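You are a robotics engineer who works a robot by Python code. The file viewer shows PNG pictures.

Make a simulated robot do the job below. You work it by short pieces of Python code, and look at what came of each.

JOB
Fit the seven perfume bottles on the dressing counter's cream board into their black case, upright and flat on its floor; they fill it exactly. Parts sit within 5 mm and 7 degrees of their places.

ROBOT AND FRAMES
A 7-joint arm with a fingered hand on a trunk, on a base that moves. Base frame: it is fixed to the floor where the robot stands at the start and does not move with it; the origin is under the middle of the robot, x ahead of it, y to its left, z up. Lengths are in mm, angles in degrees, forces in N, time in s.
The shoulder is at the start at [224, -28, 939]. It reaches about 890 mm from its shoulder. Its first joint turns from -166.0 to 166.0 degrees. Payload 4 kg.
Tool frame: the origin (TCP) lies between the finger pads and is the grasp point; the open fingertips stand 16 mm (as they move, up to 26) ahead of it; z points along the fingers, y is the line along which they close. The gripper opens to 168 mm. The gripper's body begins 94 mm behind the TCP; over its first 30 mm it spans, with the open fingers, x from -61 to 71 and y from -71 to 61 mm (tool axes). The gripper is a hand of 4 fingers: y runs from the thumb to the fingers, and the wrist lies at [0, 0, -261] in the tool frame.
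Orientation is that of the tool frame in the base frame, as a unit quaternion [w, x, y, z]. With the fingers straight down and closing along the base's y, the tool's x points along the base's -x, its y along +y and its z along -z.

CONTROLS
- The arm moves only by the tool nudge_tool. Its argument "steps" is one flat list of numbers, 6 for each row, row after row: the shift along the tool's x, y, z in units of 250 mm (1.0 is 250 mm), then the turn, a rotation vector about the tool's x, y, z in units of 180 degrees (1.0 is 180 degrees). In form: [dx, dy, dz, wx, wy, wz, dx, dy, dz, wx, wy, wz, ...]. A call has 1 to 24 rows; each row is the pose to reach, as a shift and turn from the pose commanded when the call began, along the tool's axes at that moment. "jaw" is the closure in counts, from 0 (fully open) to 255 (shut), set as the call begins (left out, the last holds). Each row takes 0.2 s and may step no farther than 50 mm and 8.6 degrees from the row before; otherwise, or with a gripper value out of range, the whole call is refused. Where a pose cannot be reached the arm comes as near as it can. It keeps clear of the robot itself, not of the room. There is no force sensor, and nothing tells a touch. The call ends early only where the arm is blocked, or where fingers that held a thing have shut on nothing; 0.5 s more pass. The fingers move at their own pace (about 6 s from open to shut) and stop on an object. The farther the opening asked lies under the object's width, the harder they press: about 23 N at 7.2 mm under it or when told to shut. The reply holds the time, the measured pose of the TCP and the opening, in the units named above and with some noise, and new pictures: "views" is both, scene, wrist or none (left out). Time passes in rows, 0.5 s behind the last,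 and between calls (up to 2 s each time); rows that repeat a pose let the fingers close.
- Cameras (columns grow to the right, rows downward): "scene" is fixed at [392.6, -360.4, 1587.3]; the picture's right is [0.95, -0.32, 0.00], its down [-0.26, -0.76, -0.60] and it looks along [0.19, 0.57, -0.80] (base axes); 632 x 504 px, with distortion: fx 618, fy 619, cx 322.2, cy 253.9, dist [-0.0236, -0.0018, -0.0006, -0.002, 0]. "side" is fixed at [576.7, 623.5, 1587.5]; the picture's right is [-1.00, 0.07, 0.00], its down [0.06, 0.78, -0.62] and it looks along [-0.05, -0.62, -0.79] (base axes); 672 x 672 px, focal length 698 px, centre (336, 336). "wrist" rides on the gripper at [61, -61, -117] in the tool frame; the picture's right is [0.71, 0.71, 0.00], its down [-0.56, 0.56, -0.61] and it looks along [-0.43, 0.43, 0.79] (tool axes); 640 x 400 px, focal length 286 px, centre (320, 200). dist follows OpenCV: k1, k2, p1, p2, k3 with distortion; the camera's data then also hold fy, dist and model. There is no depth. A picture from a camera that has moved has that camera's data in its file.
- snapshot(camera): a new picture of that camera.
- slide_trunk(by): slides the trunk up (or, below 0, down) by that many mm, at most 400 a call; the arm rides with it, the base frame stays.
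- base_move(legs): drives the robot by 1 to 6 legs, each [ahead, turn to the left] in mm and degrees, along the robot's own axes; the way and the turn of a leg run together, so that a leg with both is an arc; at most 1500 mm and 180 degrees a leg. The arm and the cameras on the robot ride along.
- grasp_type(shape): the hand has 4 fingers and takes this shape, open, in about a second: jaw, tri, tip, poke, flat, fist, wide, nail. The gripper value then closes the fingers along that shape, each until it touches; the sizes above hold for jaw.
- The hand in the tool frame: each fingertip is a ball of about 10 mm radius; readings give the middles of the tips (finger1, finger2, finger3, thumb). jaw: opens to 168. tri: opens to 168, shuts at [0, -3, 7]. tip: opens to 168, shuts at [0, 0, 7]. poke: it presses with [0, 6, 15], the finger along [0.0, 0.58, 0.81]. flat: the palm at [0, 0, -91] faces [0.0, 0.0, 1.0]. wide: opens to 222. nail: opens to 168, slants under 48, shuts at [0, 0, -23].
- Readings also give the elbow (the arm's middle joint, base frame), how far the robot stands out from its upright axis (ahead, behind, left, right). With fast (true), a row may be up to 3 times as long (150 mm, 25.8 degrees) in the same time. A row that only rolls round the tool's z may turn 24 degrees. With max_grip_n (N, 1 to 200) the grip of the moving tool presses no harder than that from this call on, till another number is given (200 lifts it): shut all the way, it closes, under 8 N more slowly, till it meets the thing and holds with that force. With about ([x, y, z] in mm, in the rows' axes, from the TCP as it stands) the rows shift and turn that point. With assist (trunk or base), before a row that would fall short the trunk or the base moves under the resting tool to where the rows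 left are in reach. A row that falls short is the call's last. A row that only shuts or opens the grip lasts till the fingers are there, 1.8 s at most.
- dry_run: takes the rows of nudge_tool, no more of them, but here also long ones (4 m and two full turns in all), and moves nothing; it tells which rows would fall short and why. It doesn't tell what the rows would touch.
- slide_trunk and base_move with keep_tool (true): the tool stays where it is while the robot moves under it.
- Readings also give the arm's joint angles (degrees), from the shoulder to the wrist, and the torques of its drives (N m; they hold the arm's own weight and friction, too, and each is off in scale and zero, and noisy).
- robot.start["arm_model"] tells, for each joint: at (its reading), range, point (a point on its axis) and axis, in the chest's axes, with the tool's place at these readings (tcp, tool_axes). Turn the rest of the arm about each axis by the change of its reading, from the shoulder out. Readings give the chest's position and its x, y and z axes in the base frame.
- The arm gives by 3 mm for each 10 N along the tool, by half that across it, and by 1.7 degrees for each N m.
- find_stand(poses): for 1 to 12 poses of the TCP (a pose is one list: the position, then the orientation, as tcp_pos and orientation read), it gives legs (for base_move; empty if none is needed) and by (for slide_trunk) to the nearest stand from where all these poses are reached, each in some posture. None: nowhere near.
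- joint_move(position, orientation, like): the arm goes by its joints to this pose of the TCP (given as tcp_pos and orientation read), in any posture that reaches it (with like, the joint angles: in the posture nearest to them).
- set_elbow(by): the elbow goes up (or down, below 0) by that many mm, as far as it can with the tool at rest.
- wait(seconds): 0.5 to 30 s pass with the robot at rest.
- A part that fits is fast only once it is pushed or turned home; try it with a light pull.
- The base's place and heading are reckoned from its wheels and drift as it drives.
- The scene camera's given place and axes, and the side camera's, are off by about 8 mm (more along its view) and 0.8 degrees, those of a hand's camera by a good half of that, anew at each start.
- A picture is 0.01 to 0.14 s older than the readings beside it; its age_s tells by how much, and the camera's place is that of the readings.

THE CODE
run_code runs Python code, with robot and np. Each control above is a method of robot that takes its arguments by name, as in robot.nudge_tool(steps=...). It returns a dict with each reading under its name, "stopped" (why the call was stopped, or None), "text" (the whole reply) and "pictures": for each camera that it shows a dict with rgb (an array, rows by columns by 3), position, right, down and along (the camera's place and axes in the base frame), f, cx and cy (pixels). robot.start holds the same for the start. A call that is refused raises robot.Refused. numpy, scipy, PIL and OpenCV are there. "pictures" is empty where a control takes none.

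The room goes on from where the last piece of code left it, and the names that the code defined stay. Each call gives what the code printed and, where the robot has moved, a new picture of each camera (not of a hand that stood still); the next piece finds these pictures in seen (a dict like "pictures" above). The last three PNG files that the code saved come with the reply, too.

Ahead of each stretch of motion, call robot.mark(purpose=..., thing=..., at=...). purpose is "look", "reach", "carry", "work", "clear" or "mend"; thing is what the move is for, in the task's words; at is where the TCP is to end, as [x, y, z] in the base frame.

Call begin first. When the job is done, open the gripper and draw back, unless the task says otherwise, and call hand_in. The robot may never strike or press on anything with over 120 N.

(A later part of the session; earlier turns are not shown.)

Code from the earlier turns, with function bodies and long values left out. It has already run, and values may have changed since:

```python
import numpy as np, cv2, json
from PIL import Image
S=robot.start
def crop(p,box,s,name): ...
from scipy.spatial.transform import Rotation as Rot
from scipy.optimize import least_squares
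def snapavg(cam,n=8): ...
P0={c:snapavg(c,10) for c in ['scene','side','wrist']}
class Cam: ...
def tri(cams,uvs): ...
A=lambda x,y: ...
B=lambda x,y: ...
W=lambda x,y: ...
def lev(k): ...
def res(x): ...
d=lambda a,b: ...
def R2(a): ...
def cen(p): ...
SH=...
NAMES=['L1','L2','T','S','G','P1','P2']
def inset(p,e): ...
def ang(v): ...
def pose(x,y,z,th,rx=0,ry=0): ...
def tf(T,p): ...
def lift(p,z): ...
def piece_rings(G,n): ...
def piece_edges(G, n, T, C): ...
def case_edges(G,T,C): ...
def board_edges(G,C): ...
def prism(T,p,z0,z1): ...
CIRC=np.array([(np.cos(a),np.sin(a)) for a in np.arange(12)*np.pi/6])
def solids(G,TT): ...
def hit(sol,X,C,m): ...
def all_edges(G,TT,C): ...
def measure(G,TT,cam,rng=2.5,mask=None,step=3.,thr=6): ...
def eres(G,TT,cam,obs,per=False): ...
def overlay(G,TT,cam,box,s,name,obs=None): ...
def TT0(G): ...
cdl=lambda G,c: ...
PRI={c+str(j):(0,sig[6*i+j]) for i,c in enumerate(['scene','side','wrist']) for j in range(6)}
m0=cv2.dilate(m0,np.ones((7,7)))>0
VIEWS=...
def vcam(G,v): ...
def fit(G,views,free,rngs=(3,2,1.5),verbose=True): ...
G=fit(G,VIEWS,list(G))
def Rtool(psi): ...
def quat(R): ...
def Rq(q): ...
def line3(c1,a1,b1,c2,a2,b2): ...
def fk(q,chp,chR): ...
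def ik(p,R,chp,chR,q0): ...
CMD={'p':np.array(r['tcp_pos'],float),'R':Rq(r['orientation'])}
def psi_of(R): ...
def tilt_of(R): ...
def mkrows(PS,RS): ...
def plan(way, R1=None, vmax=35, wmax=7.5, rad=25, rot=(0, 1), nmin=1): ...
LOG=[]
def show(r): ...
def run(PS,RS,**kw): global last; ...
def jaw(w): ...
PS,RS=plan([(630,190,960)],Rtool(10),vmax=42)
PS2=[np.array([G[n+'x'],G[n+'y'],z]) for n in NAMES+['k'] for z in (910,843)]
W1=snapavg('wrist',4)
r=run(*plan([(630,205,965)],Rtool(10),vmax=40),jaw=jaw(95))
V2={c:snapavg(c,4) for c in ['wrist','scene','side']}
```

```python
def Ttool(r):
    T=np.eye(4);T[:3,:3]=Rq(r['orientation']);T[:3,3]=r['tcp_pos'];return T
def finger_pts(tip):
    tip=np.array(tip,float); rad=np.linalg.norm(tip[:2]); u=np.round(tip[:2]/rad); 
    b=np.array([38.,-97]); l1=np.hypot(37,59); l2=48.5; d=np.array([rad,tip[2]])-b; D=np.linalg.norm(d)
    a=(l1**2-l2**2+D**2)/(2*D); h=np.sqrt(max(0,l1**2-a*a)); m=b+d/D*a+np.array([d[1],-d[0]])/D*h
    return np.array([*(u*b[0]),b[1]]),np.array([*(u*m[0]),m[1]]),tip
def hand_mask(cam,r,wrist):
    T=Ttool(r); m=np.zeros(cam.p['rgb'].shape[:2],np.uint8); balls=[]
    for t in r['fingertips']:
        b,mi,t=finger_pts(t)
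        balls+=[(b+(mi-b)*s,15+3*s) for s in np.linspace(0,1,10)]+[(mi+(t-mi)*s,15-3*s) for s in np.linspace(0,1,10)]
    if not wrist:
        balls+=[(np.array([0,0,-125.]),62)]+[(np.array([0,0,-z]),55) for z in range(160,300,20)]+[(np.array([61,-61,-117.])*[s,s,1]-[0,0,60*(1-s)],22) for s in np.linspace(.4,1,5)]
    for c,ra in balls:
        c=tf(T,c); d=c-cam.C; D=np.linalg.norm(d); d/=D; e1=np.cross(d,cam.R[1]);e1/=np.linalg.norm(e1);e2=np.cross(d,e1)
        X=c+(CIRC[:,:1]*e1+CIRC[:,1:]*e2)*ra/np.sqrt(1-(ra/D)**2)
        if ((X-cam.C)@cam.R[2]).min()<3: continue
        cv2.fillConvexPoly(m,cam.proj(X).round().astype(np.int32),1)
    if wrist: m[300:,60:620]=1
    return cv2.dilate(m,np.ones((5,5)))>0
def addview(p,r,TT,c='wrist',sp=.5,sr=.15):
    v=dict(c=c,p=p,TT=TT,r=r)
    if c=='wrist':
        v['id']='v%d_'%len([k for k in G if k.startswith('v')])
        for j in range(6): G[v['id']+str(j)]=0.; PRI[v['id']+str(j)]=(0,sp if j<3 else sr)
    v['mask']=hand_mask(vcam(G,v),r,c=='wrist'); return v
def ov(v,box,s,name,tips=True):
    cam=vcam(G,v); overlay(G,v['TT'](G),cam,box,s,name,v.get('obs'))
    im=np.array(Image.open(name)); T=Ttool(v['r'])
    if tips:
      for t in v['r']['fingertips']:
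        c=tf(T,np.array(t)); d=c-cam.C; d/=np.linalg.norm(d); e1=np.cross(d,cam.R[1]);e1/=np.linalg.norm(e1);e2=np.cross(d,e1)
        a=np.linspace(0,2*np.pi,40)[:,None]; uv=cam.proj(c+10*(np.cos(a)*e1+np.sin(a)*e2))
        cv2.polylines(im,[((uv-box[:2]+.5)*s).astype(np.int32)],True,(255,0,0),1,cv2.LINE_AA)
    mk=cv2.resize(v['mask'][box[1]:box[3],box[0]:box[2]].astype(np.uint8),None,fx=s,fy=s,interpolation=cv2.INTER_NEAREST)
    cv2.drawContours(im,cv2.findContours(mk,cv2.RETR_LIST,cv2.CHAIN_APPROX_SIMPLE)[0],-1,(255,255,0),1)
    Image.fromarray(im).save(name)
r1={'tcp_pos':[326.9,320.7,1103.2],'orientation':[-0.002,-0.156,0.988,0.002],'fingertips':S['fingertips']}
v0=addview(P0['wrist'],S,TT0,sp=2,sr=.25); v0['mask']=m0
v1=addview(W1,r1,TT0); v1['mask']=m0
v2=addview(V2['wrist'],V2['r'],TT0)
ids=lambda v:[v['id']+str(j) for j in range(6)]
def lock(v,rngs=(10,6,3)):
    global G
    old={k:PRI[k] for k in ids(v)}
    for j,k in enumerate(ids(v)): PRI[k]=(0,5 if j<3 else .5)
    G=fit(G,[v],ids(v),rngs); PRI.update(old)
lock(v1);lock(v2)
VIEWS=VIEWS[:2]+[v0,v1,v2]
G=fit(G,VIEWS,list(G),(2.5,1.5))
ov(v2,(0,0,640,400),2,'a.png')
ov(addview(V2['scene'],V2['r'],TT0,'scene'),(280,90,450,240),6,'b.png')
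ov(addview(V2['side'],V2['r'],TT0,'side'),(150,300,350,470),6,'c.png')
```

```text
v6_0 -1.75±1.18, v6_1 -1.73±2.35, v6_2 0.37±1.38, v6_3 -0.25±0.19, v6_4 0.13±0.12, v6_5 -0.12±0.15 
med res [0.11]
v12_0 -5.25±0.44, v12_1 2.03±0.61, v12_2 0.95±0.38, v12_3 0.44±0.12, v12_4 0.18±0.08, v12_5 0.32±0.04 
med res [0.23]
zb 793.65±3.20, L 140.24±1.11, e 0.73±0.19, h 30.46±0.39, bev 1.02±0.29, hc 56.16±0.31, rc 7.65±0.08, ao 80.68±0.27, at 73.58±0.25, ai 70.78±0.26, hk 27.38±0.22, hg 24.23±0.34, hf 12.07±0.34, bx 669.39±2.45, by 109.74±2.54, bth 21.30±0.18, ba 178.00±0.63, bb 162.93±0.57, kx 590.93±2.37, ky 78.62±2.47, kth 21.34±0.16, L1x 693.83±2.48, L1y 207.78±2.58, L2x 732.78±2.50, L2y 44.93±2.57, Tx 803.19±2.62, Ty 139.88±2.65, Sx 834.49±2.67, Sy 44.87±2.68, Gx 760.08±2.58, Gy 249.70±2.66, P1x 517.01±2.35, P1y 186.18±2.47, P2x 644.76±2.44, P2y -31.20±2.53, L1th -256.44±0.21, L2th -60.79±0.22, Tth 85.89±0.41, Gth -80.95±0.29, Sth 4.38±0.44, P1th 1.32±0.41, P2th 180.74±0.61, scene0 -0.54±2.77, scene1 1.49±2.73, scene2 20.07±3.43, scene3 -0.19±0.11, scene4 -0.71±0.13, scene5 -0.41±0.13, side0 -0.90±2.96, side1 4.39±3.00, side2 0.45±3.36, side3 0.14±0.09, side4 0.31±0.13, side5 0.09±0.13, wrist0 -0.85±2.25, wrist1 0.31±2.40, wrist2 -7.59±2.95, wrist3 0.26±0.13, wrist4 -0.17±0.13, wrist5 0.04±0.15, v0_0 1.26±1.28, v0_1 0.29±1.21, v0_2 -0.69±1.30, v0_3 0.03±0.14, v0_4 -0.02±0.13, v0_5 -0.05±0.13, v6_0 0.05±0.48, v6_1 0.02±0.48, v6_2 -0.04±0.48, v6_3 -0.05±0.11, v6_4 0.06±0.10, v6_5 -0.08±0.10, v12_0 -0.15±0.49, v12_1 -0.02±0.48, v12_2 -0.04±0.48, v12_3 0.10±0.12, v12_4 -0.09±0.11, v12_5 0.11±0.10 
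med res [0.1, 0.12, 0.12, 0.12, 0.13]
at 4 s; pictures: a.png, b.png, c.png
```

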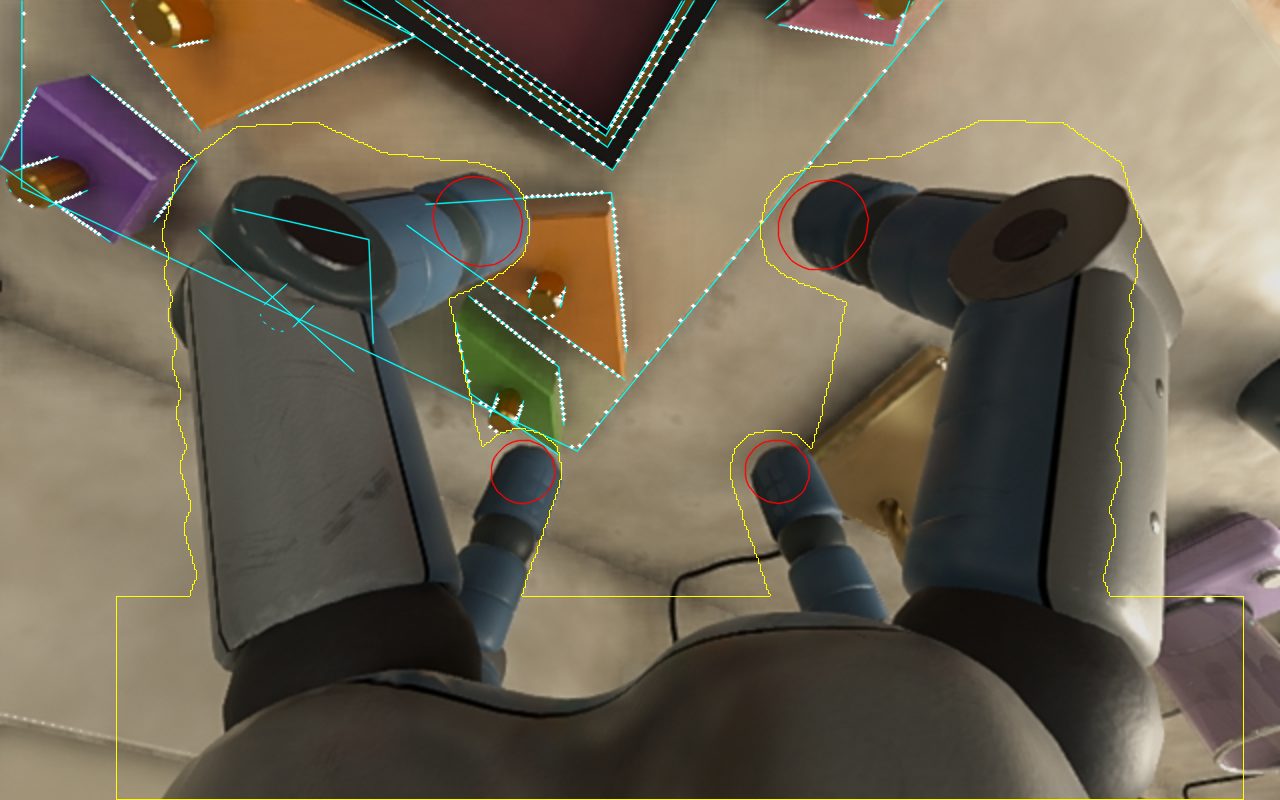

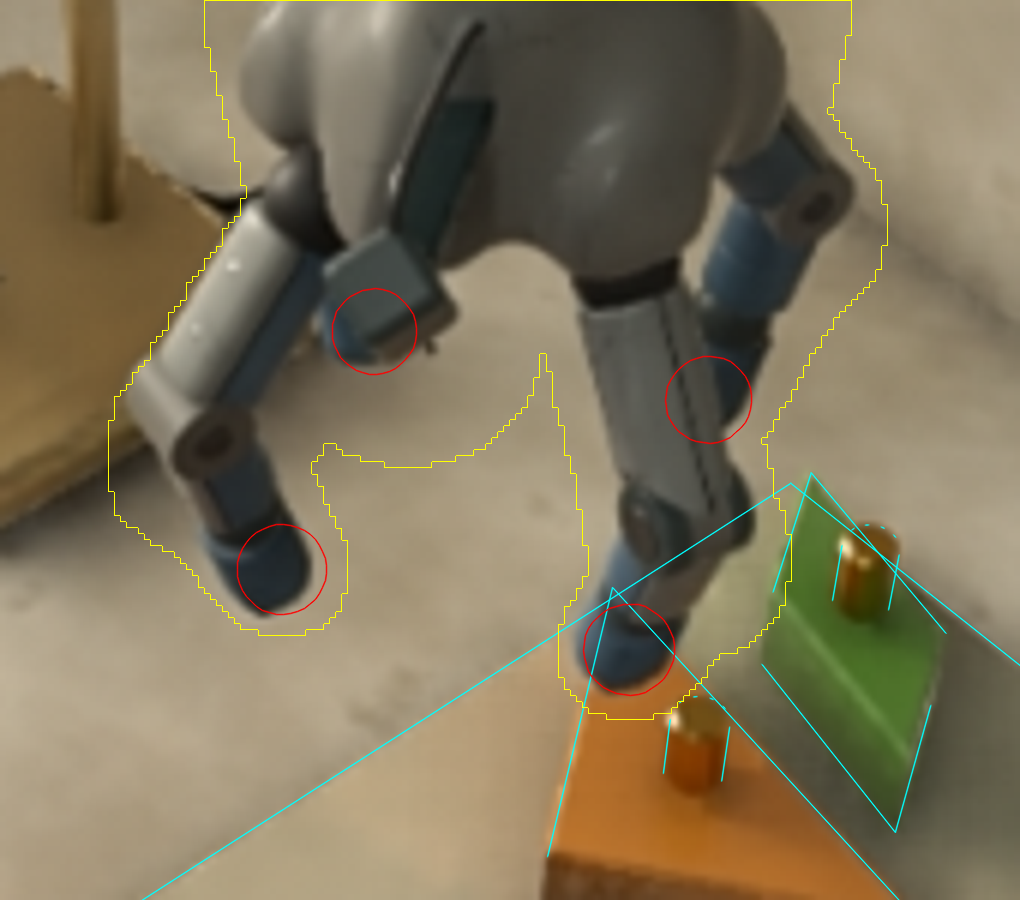

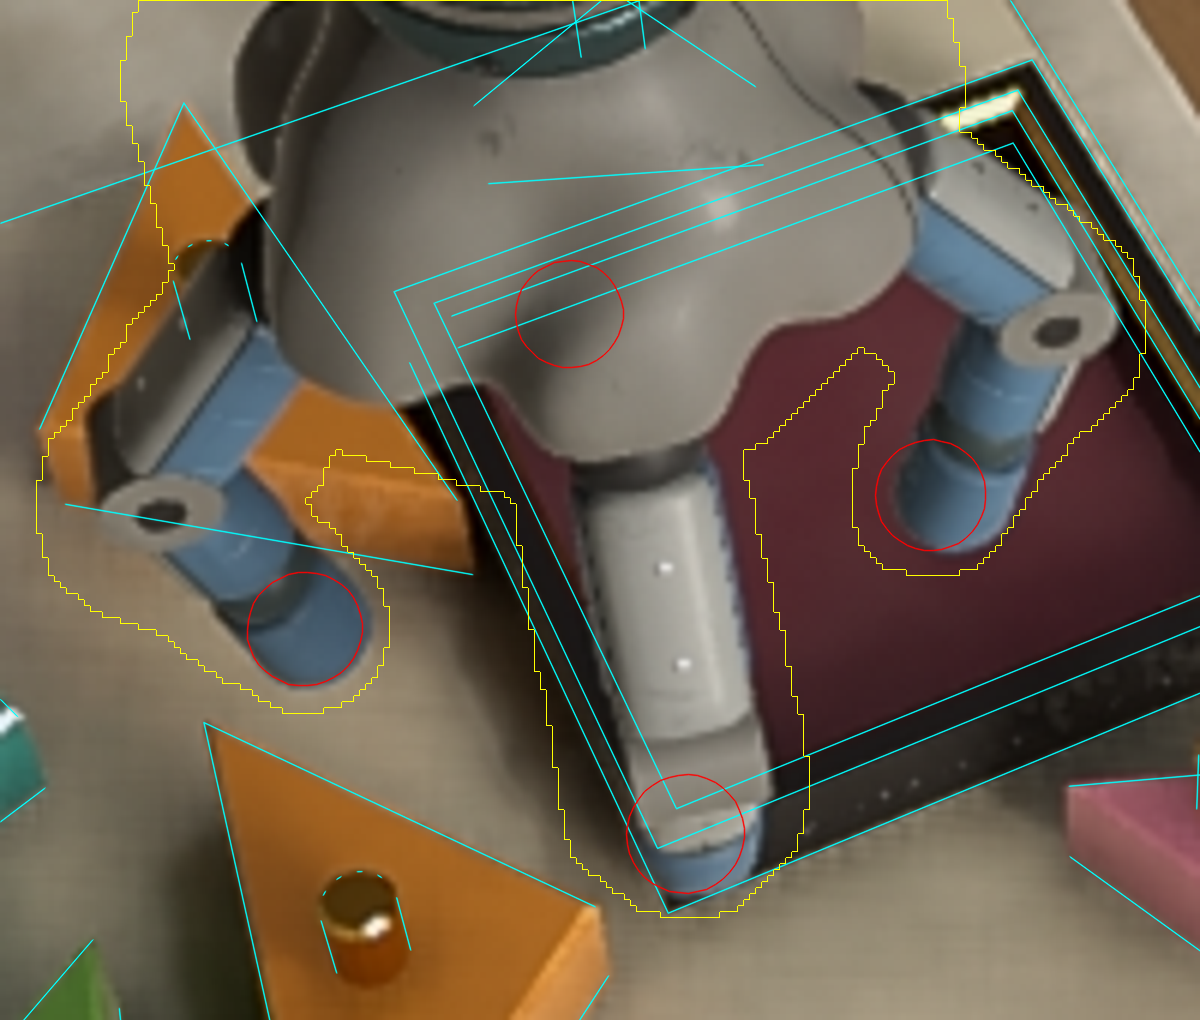

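```python
PTS=[]
def addtips(v,box,s,d,sg):
    T=Ttool(v['r'])
    for i,uv in d.items(): PTS.append((v,tf(T,np.array(v['r']['fingertips'][i])),np.array(uv)/s-.5+box,sg))
addtips(v2,np.zeros(2),2,{3:(484,223),0:(839,221),2:(528,477),1:(785,477)},1.5)
addtips(addview(V2['scene'],V2['r'],TT0,'scene'),np.array([280,90]),6,{0:(267,567),3:(620,647)},.8)
addtips(addview(V2['side'],V2['r'],TT0,'side'),np.array([150,300]),6,{2:(315,630),0:(947,497),1:(702,838)},.9)
def fit(G,views,free,rngs=(3,2,1.5),verbose=True,pr=None):
    G=dict(G)
    for rng in rngs:
        for v in views: v['obs']=measure(G,v['TT'](G),vcam(G,v),rng,v['mask'])
        for v in views:
            if 'keep' in v: v['obs']={k:o for k,o in v['obs'].items() if v['keep'](k)}
        def f(x):
            g=dict(G); g.update(zip(free,x))
            r=np.concatenate([eres(g,v['TT'](g),vcam(g,v),v['obs'])*v.get('w',1) for v in views])/(.3 if rng<4 else 1.5)
            r=np.sign(r)*np.sqrt(np.log1p(r*r))*.5
            if 'wrist0' in free: r=np.r_[r,np.concatenate([(vcam(g,v).proj(X)-uv)/sg for v,X,uv,sg in PTS])]
            return np.r_[r,[(g[k]-PRI[k][0])/PRI[k][1] for k in free if k in PRI],(x-xs)*1e-2]
        xs=np.array([G[k] for k in free],float)
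        def jac(d):
            f0=f(xs+d); return np.stack([(f(xs+d+e*1e-4)-f0)/1e-4 for e in np.eye(len(d))],1)
        o=least_squares(lambda d:f(xs+d-1),np.ones(len(xs)),jac=lambda d:jac(d-1),max_nfev=8,x_scale='jac',ftol=1e-4); G.update(zip(free,xs+o.x-1))
    sd=np.sqrt(np.diag(np.linalg.pinv(o.jac.T@o.jac)))
    if verbose: print(', '.join('%s %.2f±%.2f'%(k,G[k],s) for k,s in zip(free,sd) if pr is None or pr(k)),'\nmed res',[round(float(np.median(np.abs(eres(G,v['TT'](G),vcam(G,v),v['obs'])))),2) for v in views])
    return G
G=fit(G,VIEWS,list(G),(1.5,),pr=lambda k:k[0]!='v')
LAY={'L1':(0,-4/3,0),'L2':(-4/3,0,-90),'T':(4/3,4/3,-45),'P2':(5/3,-1,90),'S':(1,0,-135),'P1':(0,2/3,-180),'G':(-.5,1.5,-180)}
from scipy.optimize import linprog
def contacts():
    P={n:SH[n]@R2(LAY[n][2]).T+LAY[n][:2] for n in NAMES}; out=[]
    for n in NAMES:
        for i in range(len(P[n])):
            a,b=P[n][i],P[n][(i+1)%len(P[n])]; t=(b-a)/np.linalg.norm(b-a); nr=np.array([t[1],-t[0]])
            if abs(nr@a-2)<1e-6 and abs(nr).max()>.99: out.append((n,i,'K',None,nr))
            for m in NAMES[NAMES.index(n)+1:]:
                for j in range(len(P[m])):
                    c,d=P[m][j],P[m][(j+1)%len(P[m])]
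                    if abs(nr@(c-a))+abs(nr@(d-a))<1e-6 and min(t@b,t@c)-max(t@a,t@d)>.1: out.append((n,i,m,j,nr))
    return out
CT=contacts()
def layout(wall=1.):
    A_=[];b_=[]
    for n,i,m,j,nr in CT:
        a=np.zeros(15); k=NAMES.index(n); a[2*k:2*k+2]=nr
        if m=='K': a[14]=wall; b_.append(G['ai']-G['L']/2+G['e'])
        else: k=NAMES.index(m); a[2*k:2*k+2]=-nr; a[14]=1; b_.append(2*G['e'])
        A_.append(a)
    A_=np.array(A_);b_=np.array(b_)
    o=least_squares(lambda x:np.exp(-(b_-A_[:,:14]@x)/A_[:,14]*2)*100,np.zeros(14))
    print([(c[0],c[2],round(g,2)) for c,g in zip(CT,(b_-A_[:,:14]@o.x).tolist())])
    return {n:np.array(LAY[n][:2])*G['L']/4+o.x[2*k:2*k+2] for k,n in enumerate(NAMES)}
print(layout(1.)); print(layout(.6))
crop(V2['wrist'],(230,0,380,100),8,'a.png');crop(V2['wrist'],(0,0,150,130),8,'b.png')
```

```text
zb 792.32±0.81, L 139.55±1.06, e 0.66±0.19, h 30.44±0.38, bev 1.02±0.29, hc 56.03±0.30, rc 7.65±0.08, ao 80.51±0.22, at 73.43±0.21, ai 70.65±0.23, hk 27.35±0.21, hg 24.17±0.34, hf 12.03±0.33, bx 671.82±0.54, by 108.96±0.54, bth 21.26±0.17, ba 177.70±0.53, bb 162.55±0.49, kx 593.45±0.48, ky 78.01±0.49, kth 21.30±0.15, L1x 696.24±0.46, L1y 206.76±0.46, L2x 735.03±0.65, L2y 44.28±0.65, Tx 805.41±0.72, Ty 138.89±0.66, Sx 836.55±0.87, Sy 44.13±0.81, Gx 762.41±0.62, Gy 248.58±0.56, P1x 519.78±0.44, P1y 185.41±0.47, P2x 647.12±0.72, P2y -31.61±0.74, L1th -256.46±0.19, L2th -60.83±0.20, Tth 85.84±0.41, Gth -81.01±0.28, Sth 4.31±0.43, P1th 1.33±0.42, P2th 180.77±0.58, scene0 1.41±1.92, scene1 1.63±1.65, scene2 23.08±2.37, scene3 -0.23±0.10, scene4 -0.66±0.12, scene5 -0.38±0.12, side0 -3.49±1.65, side1 3.88±1.33, side2 3.59±2.12, side3 0.07±0.09, side4 0.31±0.12, side5 0.13±0.12, wrist0 -3.06±0.66, wrist1 -0.12±0.67, wrist2 -5.09±0.86, wrist3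 0.30±0.12, wrist4 -0.26±0.13, wrist5 0.03±0.14 
med res [0.1, 0.12, 0.12, 0.1, 0.12]
[('L1', 'K', 1.28), ('L1', 'S', 1.55), ('L1', 'P2', 1.52), ('L1', 'L2', 1.36), ('L2', 'K', 1.28), ('L2', 'G', 1.55), ('L2', 'P1', 1.52), ('T', 'S', 1.55), ('T', 'G', 1.55), ('T', 'K', 1.46), ('T', 'K', 1.46), ('S', 'P1', 1.52), ('S', 'P2', 1.52), ('G', 'K', 1.44), ('G', 'P1', 1.44), ('P2', 'K', 1.44)]
{'L1': array([ -0.2306135 , -46.77489751]), 'L2': array([-46.77489784,  -0.23056283]), 'T': array([46.58954057, 46.58954057]), 'S': array([34.858799  , -0.14277811]), 'G': array([-17.71166543,  52.42772339]), 'P1': array([-0.18732434, 23.24079499]), 'P2': array([ 58.24234688, -35.18893182])}
[('L1', 'K', 1.02), ('L1', 'S', 1.88), ('L1', 'P2', 1.78), ('L1', 'L2', 1.65), ('L2', 'K', 1.02), ('L2', 'G', 1.88), ('L2', 'P1', 1.78), ('T', 'S', 1.88), ('T', 'G', 1.88), ('T', 'K', 1.15), ('T', 'K', 1.15), ('S', 'P1', 1.78), ('S', 'P2', 1.78), ('G', 'K', 1.1), ('G', 'P1', 1.7), ('P2', 'K', 1.1)]
{'L1': array([ -0.28388503, -47.03397748]), 'L2': array([-47.03398216,  -0.28386976]), 'T': array([46.89957296, 46.89957296]), 'S': array([35.06588073, -0.19600058]), 'G': array([-17.90000506,  52.76991491]), 'P1': array([-0.21336957, 23.32263355]), 'P2': array([ 58.58453599, -35.47525173])}
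at 4 s; pictures: a.png, b.png
```

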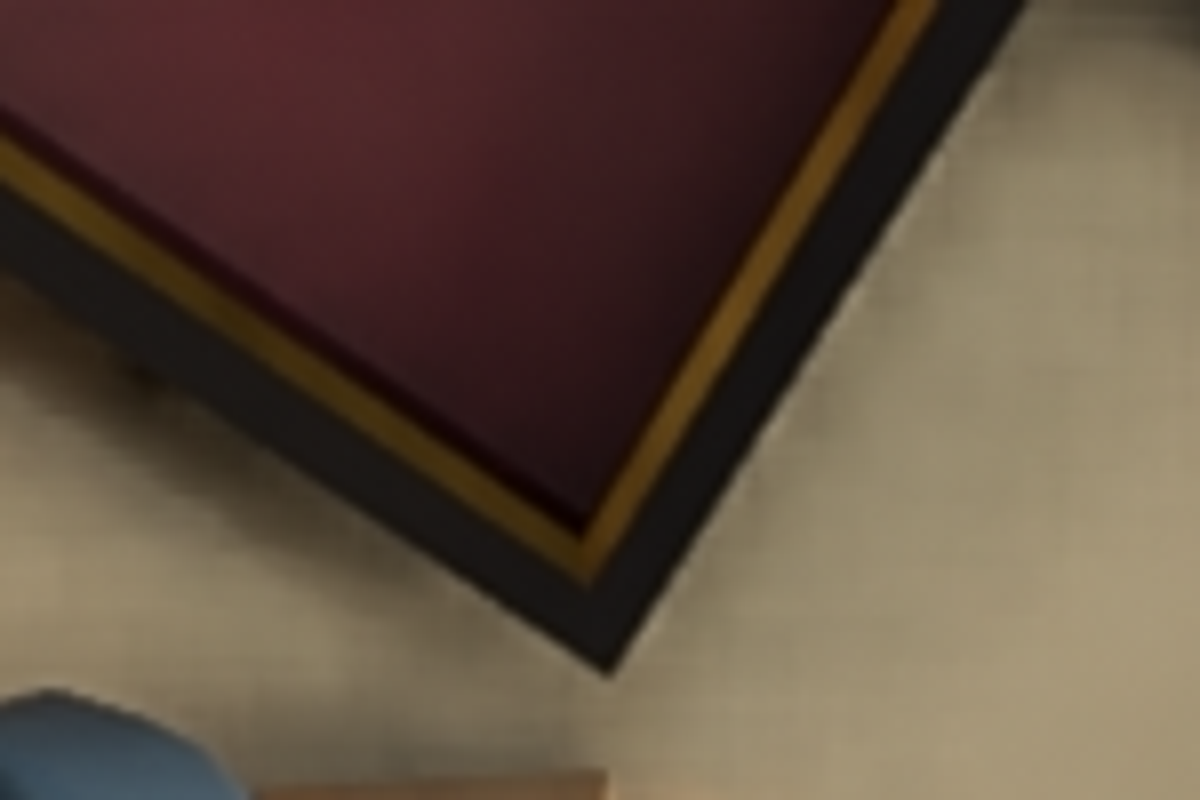

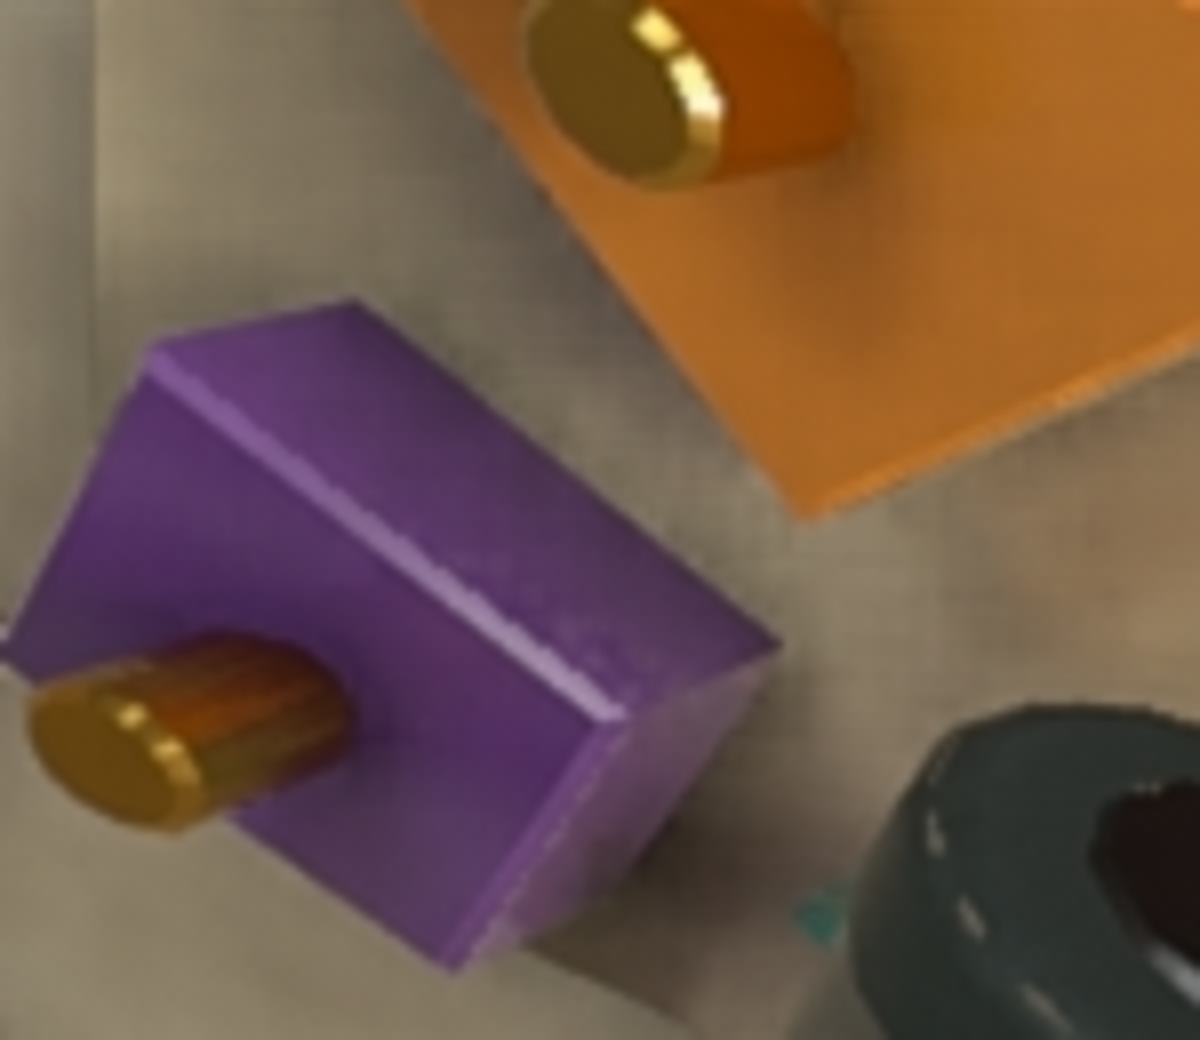

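```python
def sync(r,gp=.7,gr=.4):
    CMD['p']=CMD['p']+gp*(np.array(r['tcp_pos'])-CMD['p'])
    CMD['R']=Rot.from_rotvec(gr*Rot.from_matrix(Rq(r['orientation'])@CMD['R'].T).as_rotvec()).as_matrix()@CMD['R']
sync(last,.8,.7)
ZG=G['zb']+52
x,y=G['L1x'],G['L1y']
robot.mark(purpose='reach',thing='large orange perfume bottle (left)',at=[x,y,ZG])
r=run(*plan([(x,y,ZG+50),(x,y,ZG)],Rtool(10),vmax=18,rad=25),jaw=jaw(34))
def grab(r,n=3):
    V={c:snapavg(c,n) for c in ['wrist','scene','side']}; V['r']=r; return V
V3=grab(r); v3=addview(V3['wrist'],r,TT0); lock(v3,(6,3,2))
ov(v3,(0,0,640,400),2,'a.png')
ov(addview(V3['scene'],r,TT0,'scene'),(330,130,470,270),7,'b.png')
ov(addview(V3['side'],r,TT0,'side'),(120,370,290,540),6,'c.png')
```

```text
t 7.6 stop None tcp [692.9, 206.5, 842.9] cmd [696.2 206.8 844.3] psi 9.64/10.00 tilt [-0.1  -0.12] w 34.6 
 tips [[25.8, -0.1, 7.3], [-0.6, 25.9, 6.8], [-25.9, 0.0, 6.8], [0.8, -25.6, 5.7]] 
 q [35.3, -48.9, 28.4, 94.1, 0.5, 56.8, -68.7] tq [0.41, -0.14, -13.56, -6.08, -0.01, -0.04, -0.06] trunk [-503.0, 87.0]
v18_0 -2.50±0.37, v18_1 1.09±0.36, v18_2 -0.59±0.19, v18_3 0.22±0.10, v18_4 0.20±0.10, v18_5 0.03±0.04 
med res [0.2]
at 8 s; pictures: scene, wrist, side, a.png, b.png, c.png
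```

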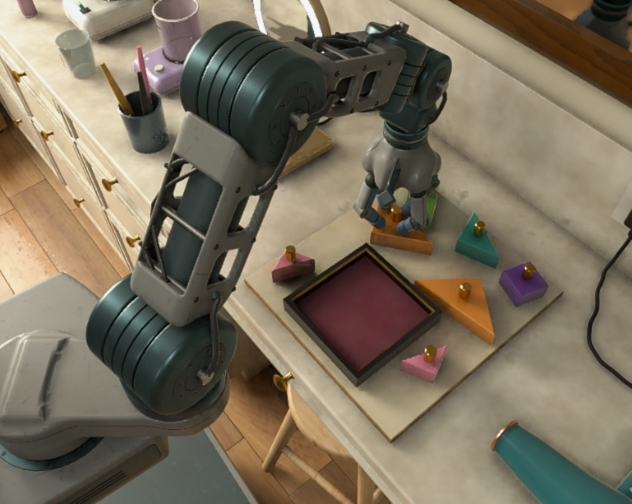

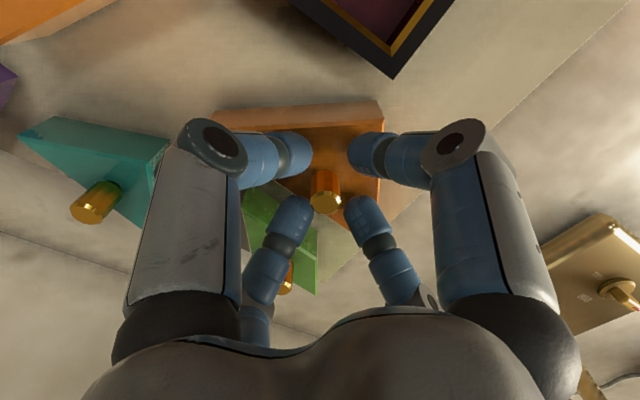

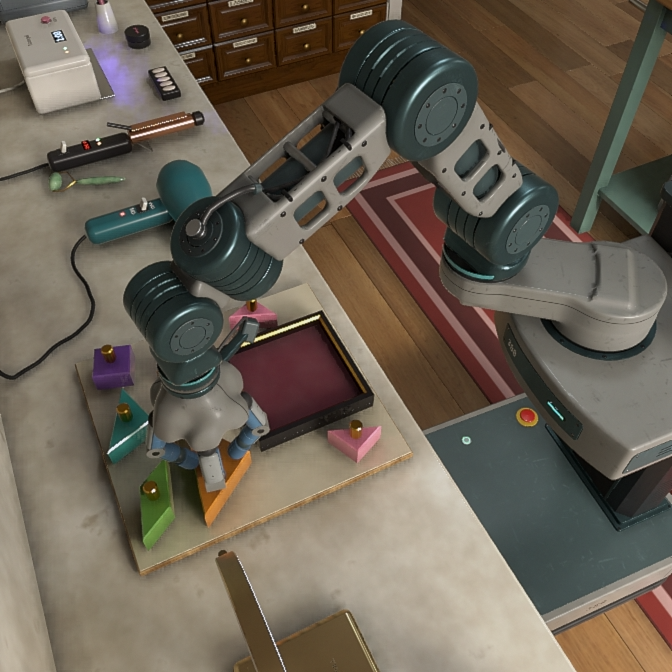

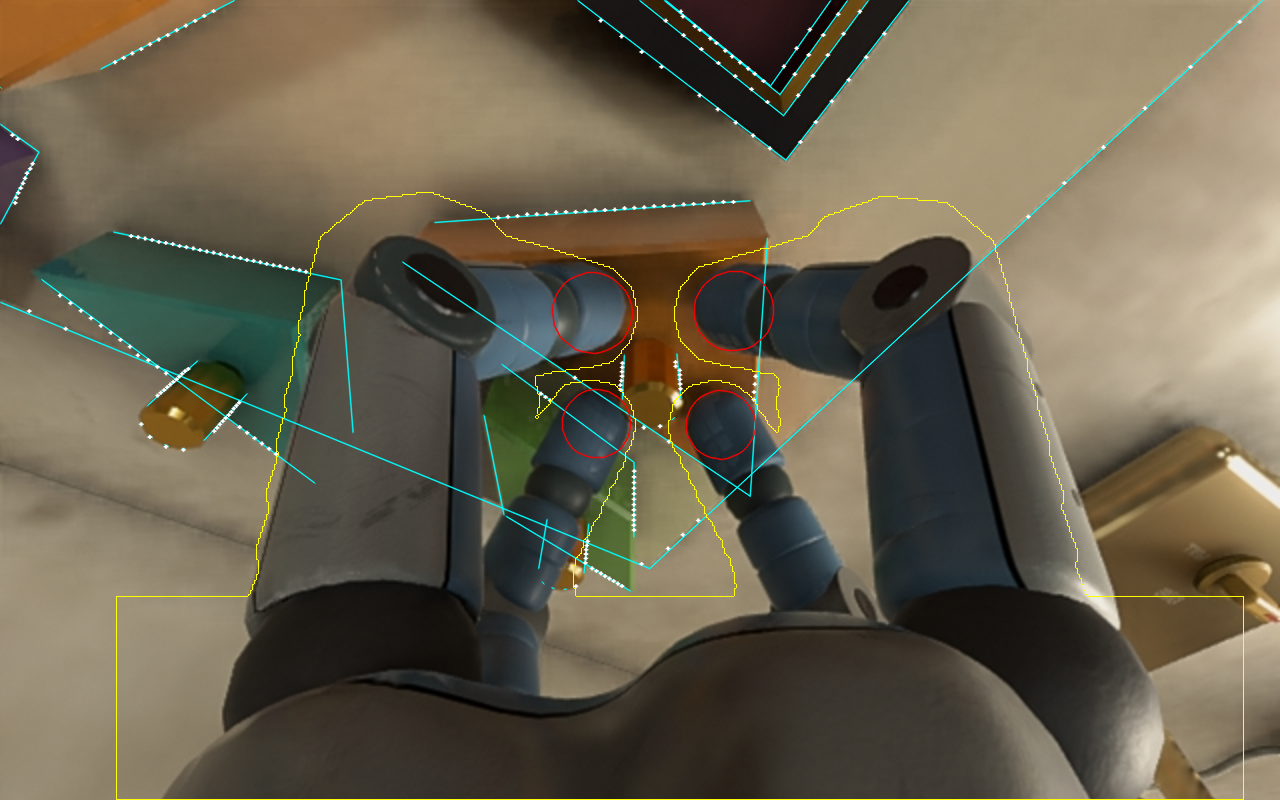

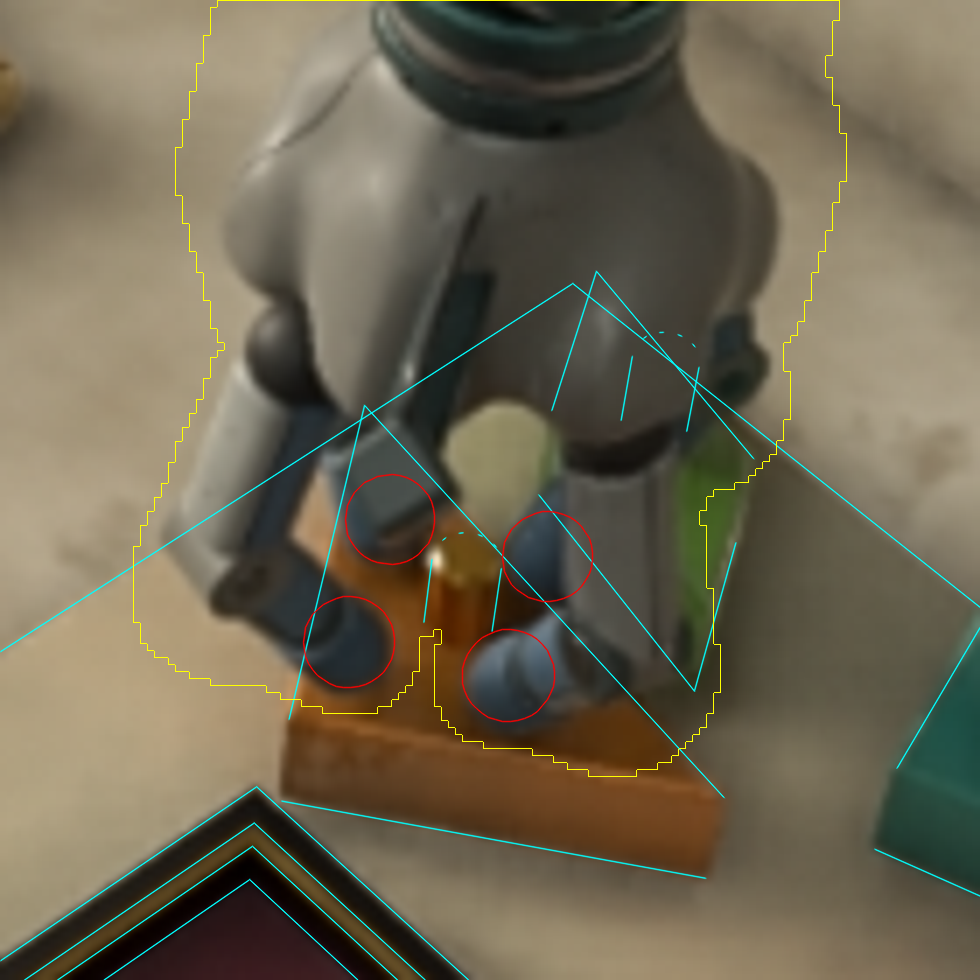

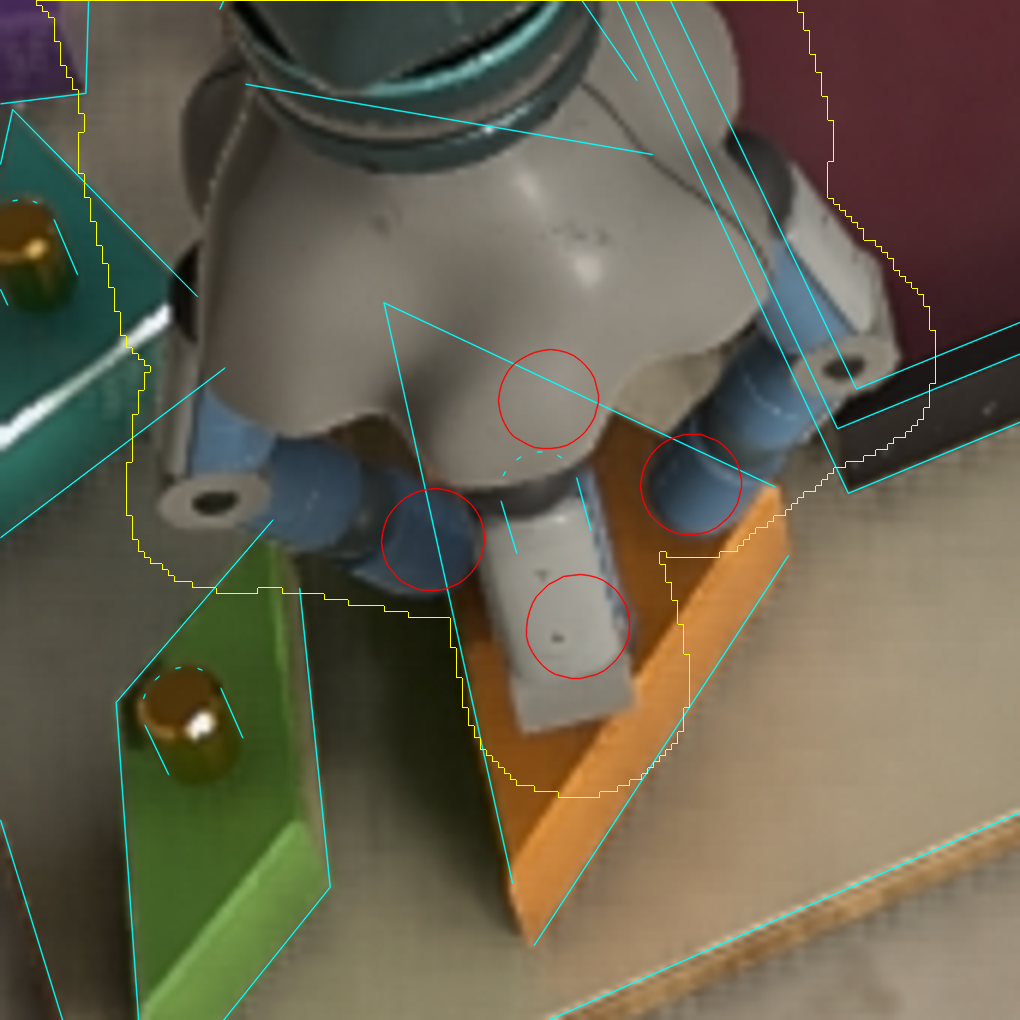

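```python
addtips(v3,np.zeros(2),2,{3:(586,308),0:(736,308),2:(590,426),1:(722,426)},1.5)
# fingertip ties: for the hand camera use only the hand-eye part
PTS=[({k:a for k,a in v.items() if k!='id'},X,uv,sg if v['c']=='wrist' else 1.5) for v,X,uv,sg in PTS]
for v in (v1,v2,v3):
    for j,k in enumerate(ids(v)): PRI[k]=(0,1.2 if j<3 else .2)
PRI['bev']=(1.5,.3)
VIEWS=VIEWS+[v3]
G=fit(G,VIEWS,list(G),(2,1.5),pr=lambda k:True)
def Tvis(v,g=None):
    g=g or G
    a=Cam(v['p'],cdl(g,'wrist')); b=vcam(g,v); Ta=np.eye(4);Ta[:3,:3]=a.R.T;Ta[:3,3]=a.C; Tb=np.eye(4);Tb[:3,:3]=b.R.T;Tb[:3,3]=b.C
    return Tb@np.linalg.inv(Ta)@Ttool(v['r'])
def desc(T): return T[:3,3].round(2),'psi %.2f'%psi_of(T[:3,:3]),tilt_of(T[:3,:3]).round(2)
for v in (v0,v1,v2,v3): print(desc(Ttool(v['r'])),desc(Tvis(v)))
print([(vcam(G,v).proj(X)-uv).round(1) for v,X,uv,sg in PTS])
print(V2['r']['text']);print(V3['r']['text'])
print(eres(G,TT0(G),vcam(G,v3),v3['obs'],True))
crop(V3['wrist'],(230,90,430,270),6,'a.png')
d=np.abs(V3['wrist']['f32']-r['pictures']['wrist']['rgb']) if r['pictures'] else None
print(V3['wrist']['position'],seen['wrist']['position'],np.abs(V3['wrist']['f32']-seen['wrist']['rgb']).mean())
```

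```text
zb 791.80±1.10, L 139.78±1.03, e 0.67±0.18, h 30.95±0.36, bev 1.54±0.29, hc 55.97±0.27, rc 7.77±0.06, ao 80.46±0.24, at 73.34±0.23, ai 70.64±0.23, hk 27.38±0.21, hg 24.09±0.31, hf 11.93±0.30, bx 672.04±0.76, by 109.15±0.78, bth 21.20±0.18, ba 177.55±0.58, bb 162.38±0.53, kx 593.68±0.68, ky 78.33±0.73, kth 21.26±0.16, L1x 696.45±0.71, L1y 206.81±0.72, L2x 735.07±0.89, L2y 44.60±0.90, Tx 805.48±0.96, Ty 138.90±0.90, Sx 836.62±1.11, Sy 44.39±1.06, Gx 762.70±0.86, Gy 248.62±0.83, P1x 520.10±0.61, P1y 185.62±0.67, P2x 647.23±0.92, P2y -31.20±0.97, L1th -256.48±0.20, L2th -60.77±0.20, Tth 86.00±0.27, Gth -81.15±0.26, Sth 4.25±0.42, P1th 1.23±0.41, P2th 180.77±0.59, scene0 1.07±2.05, scene1 0.94±1.75, scene2 24.36±2.56, scene3 -0.28±0.10, scene4 -0.63±0.12, scene5 -0.35±0.13, side0 -3.64±1.80, side1 4.07±1.41, side2 4.53±2.30, side3 0.04±0.09, side4 0.31±0.13, side5 0.16±0.13, wrist0 -3.89±0.44, wrist1 -0.21±0.43, wrist2 -3.96±0.80, wrist3 0.26±0.12, wrist4 -0.22±0.13, wrist5 0.09±0.14, v0_0 1.58±1.22, v0_1 0.55±1.20, v0_2 -0.42±1.34, v0_3 -0.02±0.14, v0_4 -0.02±0.13, v0_5 -0.06±0.13, v6_0 -0.08±0.96, v6_1 -0.08±1.03, v6_2 -0.54±0.98, v6_3 -0.05±0.13, v6_4 0.03±0.12, v6_5 -0.06±0.12, v12_0 0.40±0.68, v12_1 -0.19±0.74, v12_2 -0.67±0.71, v12_3 0.12±0.13, v12_4 -0.10±0.12, v12_5 0.09±0.11, v18_0 -1.22±0.71, v18_1 0.10±0.73, v18_2 -0.81±0.74, v18_3 0.00±0.13, v18_4 0.00±0.13, v18_5 -0.01±0.11 
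med res [0.1, 0.12, 0.12, 0.1, 0.12, 0.13]
(array([ 299.4,  222. , 1103.1]), 'psi -0.00', array([-0.23,  0.11])) (array([ 298.46,  223.23, 1103.8 ]), 'psi 0.04', array([-0.18,  0.09]))
(array([ 326.9,  320.7, 1103.2]), 'psi 17.94', array([-0.26,  0.19])) (array([ 326.78,  320.43, 1103.65]), 'psi 18.01', array([-0.22,  0.23]))
(array([631.5, 203.7, 965.6]), 'psi 10.21', array([0.11, 0.01])) (array([630.92, 203.13, 965.83]), 'psi 10.08', array([ 0.07, -0.1 ]))
(array([692.9, 206.5, 842.9]), 'psi 9.64', array([-0.1 , -0.12])) (array([693.65, 205.46, 843.6 ]), 'psi 9.65', array([-0.11, -0.13]))
[array([ 1.2, -2.5]), array([0.4, 0.6]), array([ 0.8, -1.9]), array([ 1.6, -1.8]), array([ 0.3, -0.5]), array([-0.4, -0.4]), array([ 0.4, -0.5]), array([-0.2, -0.9]), array([-0.2, -0.9]), array([0.4, 3.1]), array([-3.2,  2.1]), array([ 1.1, -0.4]), array([-2.4,  0.2])]
time_s: 4.3
tcp_pos: [631.5, 203.7, 965.6]
orientation: [0.001, -0.089, 0.996, 0.0]
gripper_width: 94.5
shape: jaw
fingertips: [[56.3, 0.1, 6.8], [0.0, 57.5, 7.5], [-57.2, 0.0, 7.4], [0.2, -57.3, 7.5]]
joint angles: [36.1, -54.7, 9.4, 95.8, 1.2, 74.0, -64.7]
joint torques: [-0.1, -0.34, -10.56, -6.53, 0.06, -0.09, -0.12]
elbow: [384.8, 29.8, 1270.3]
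joints allow a turn about the tool's z of: [250.0, -110.0]
trunk travel left (down, up): [-503.0, 87.0]
robot x, y, heading: [108.2, 16.5, 17.8]
stands out: [648.0, 259.0, 267.0, 267.0]
chest position: [119.4, 21.0, 1021.1]
chest axes: [[0.9515, 0.3074, -0.0129], [-0.3074, 0.9516, 0.0001], [0.0123, 0.0039, 0.9999]]
time_s: 7.6
tcp_pos: [692.9, 206.5, 842.9]
orientation: [-0.001, -0.084, 0.996, -0.001]
gripper_width: 34.6
shape: jaw
fingertips: [[25.8, -0.1, 7.3], [-0.6, 25.9, 6.8], [-25.9, 0.0, 6.8], [0.8, -25.6, 5.7]]
joint angles: [35.3, -48.9, 28.4, 94.1, 0.5, 56.8, -68.7]
joint torques: [0.41, -0.14, -13.56, -6.08, -0.01, -0.04, -0.06]
elbow: [456.1, 68.2, 1231.4]
joints allow a turn about the tool's z of: [250.0, -100.0]
trunk travel left (down, up): [-503.0, 87.0]
robot x, y, heading: [108.2, 16.5, 17.8]
stands out: [691.0, 259.0, 267.0, 267.0]
chest position: [119.5, 21.1, 1021.1]
chest axes: [[0.9515, 0.3075, -0.013], [-0.3075, 0.9516, 0.0], [0.0123, 0.004, 0.9999]]
{('B', 't', 1): (0.26, 3), ('B', 't', 2): (0.7, 8), ('L1', 't', 0): (0.24, 2), ('L1', 't', 1): (1.43, 4), ('L1', 'b', 2): (-0.13, 25), ('L1', 'c', -1): (0.49, 7), ('L1', 'c', 1): (-0.41, 7), ('L1', 'ct', 1): (-0.21, 1), ('L1', 'ct', 2): (0.08, 1), ('L2', 'b', 2): (-0.01, 12), ('T', 't', 0): (-0.13, 17), ('T', 'b', 2): (-0.23, 27), ('T', 'c', -1): (0.23, 10), ('T', 'c', 1): (0.03, 11), ('T', 'ct', 0): (0.39, 1), ('T', 'ct', 1): (-0.11, 1), ('T', 'ct', 2): (-0.35, 1), ('T', 'ct', 3): (-0.08, 1), ('S', 'b', 2): (-0.19, 9), ('S', 'b', 3): (0.5, 2), ('G', 'b', 0): (0.26, 3), ('G', 't', 2): (-0.13, 7), ('G', 'b', 3): (0.01, 12), ('G', 'c', -1): (0.03, 6), ('G', 'ct', 3): (0.01, 1), ('K', 'ot', 1): (-0.28, 9), ('K', 'gt', 1): (0.36, 7), ('K', 'gb', 1): (0.04, 6), ('K', 'f', 1): (-0.58, 6), ('K', 'ot', 2): (-0.12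, 6), ('K', 'gt', 2): (0.15, 4), ('K', 'gb', 2): (-0.1, 4), ('K', 'f', 2): (0.14, 3)}
[643.  136.9 960.2] [643.  136.9 960.2] 4.7346835
at 8 s; pictures: a.png
```

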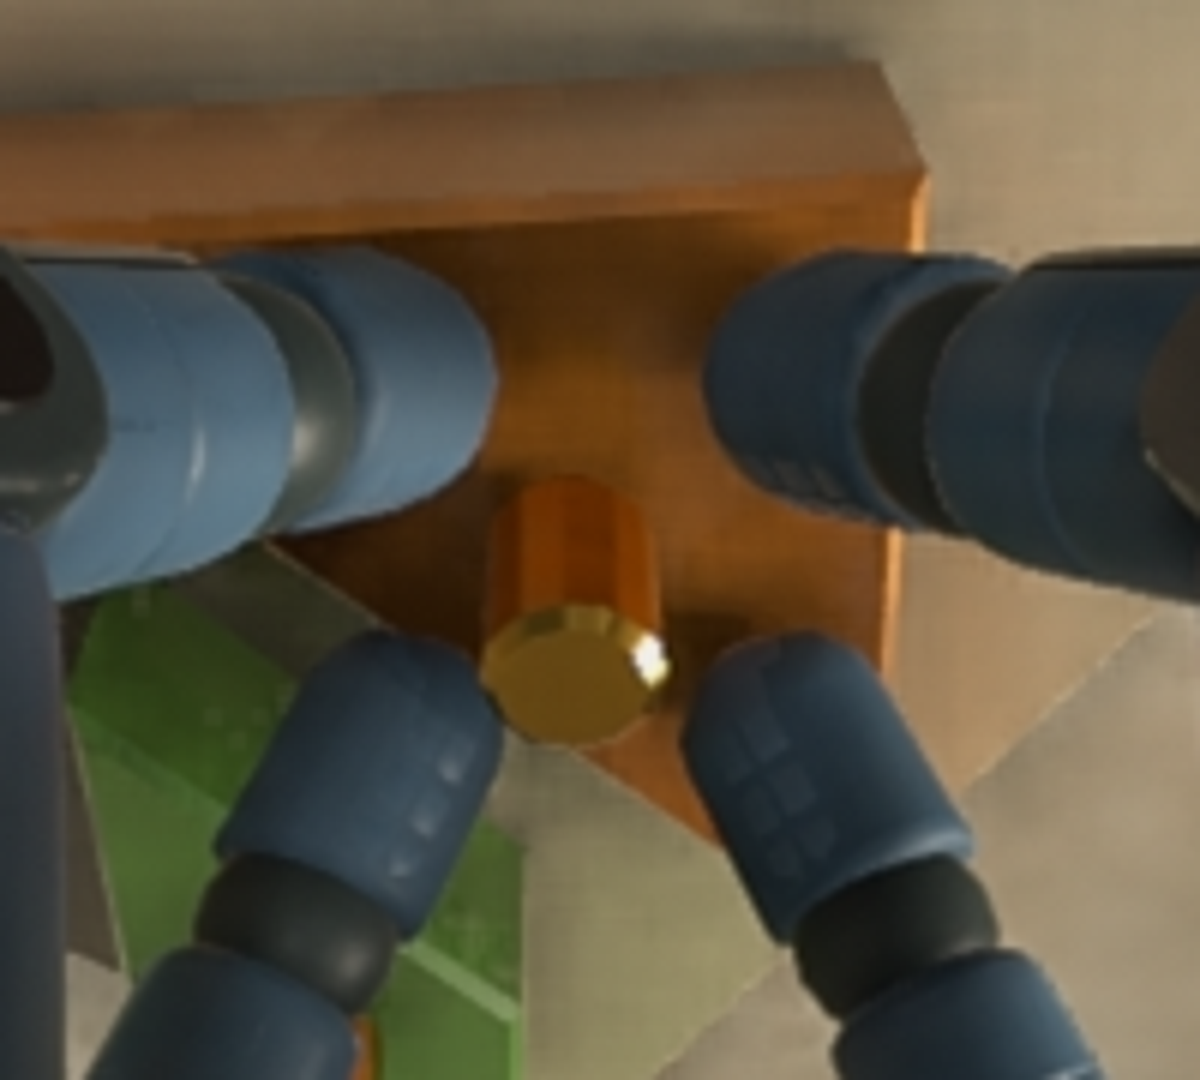

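```python
p=CMD['p']+[2.8,1.3,.3]
r=run([p,p,p],[CMD['R']]*3,jaw=255,max_grip_n=18)
V4=grab(r); crop(V4['wrist'],(180,70,480,290),4,'a.png')
```

```text
t 8.7 stop None tcp [695.7, 207.8, 843.8] cmd [699.  208.1 844.6] psi 9.64/10.00 tilt [ 0.01 -0.11] w 9.9 
 tips [[16.4, -0.2, 7.1], [0.2, 15.7, 7.3], [-16.4, 0.0, 8.2], [0.6, -16.0, 7.6]] 
 q [35.1, -48.5, 28.7, 93.4, 0.5, 57.2, -68.8] tq [-0.37, 0.13, -12.82, -5.94, -0.13, 0.07, -0.11] trunk [-503.0, 87.0]
at 9 s; pictures: scene, wrist, side, a.png
```

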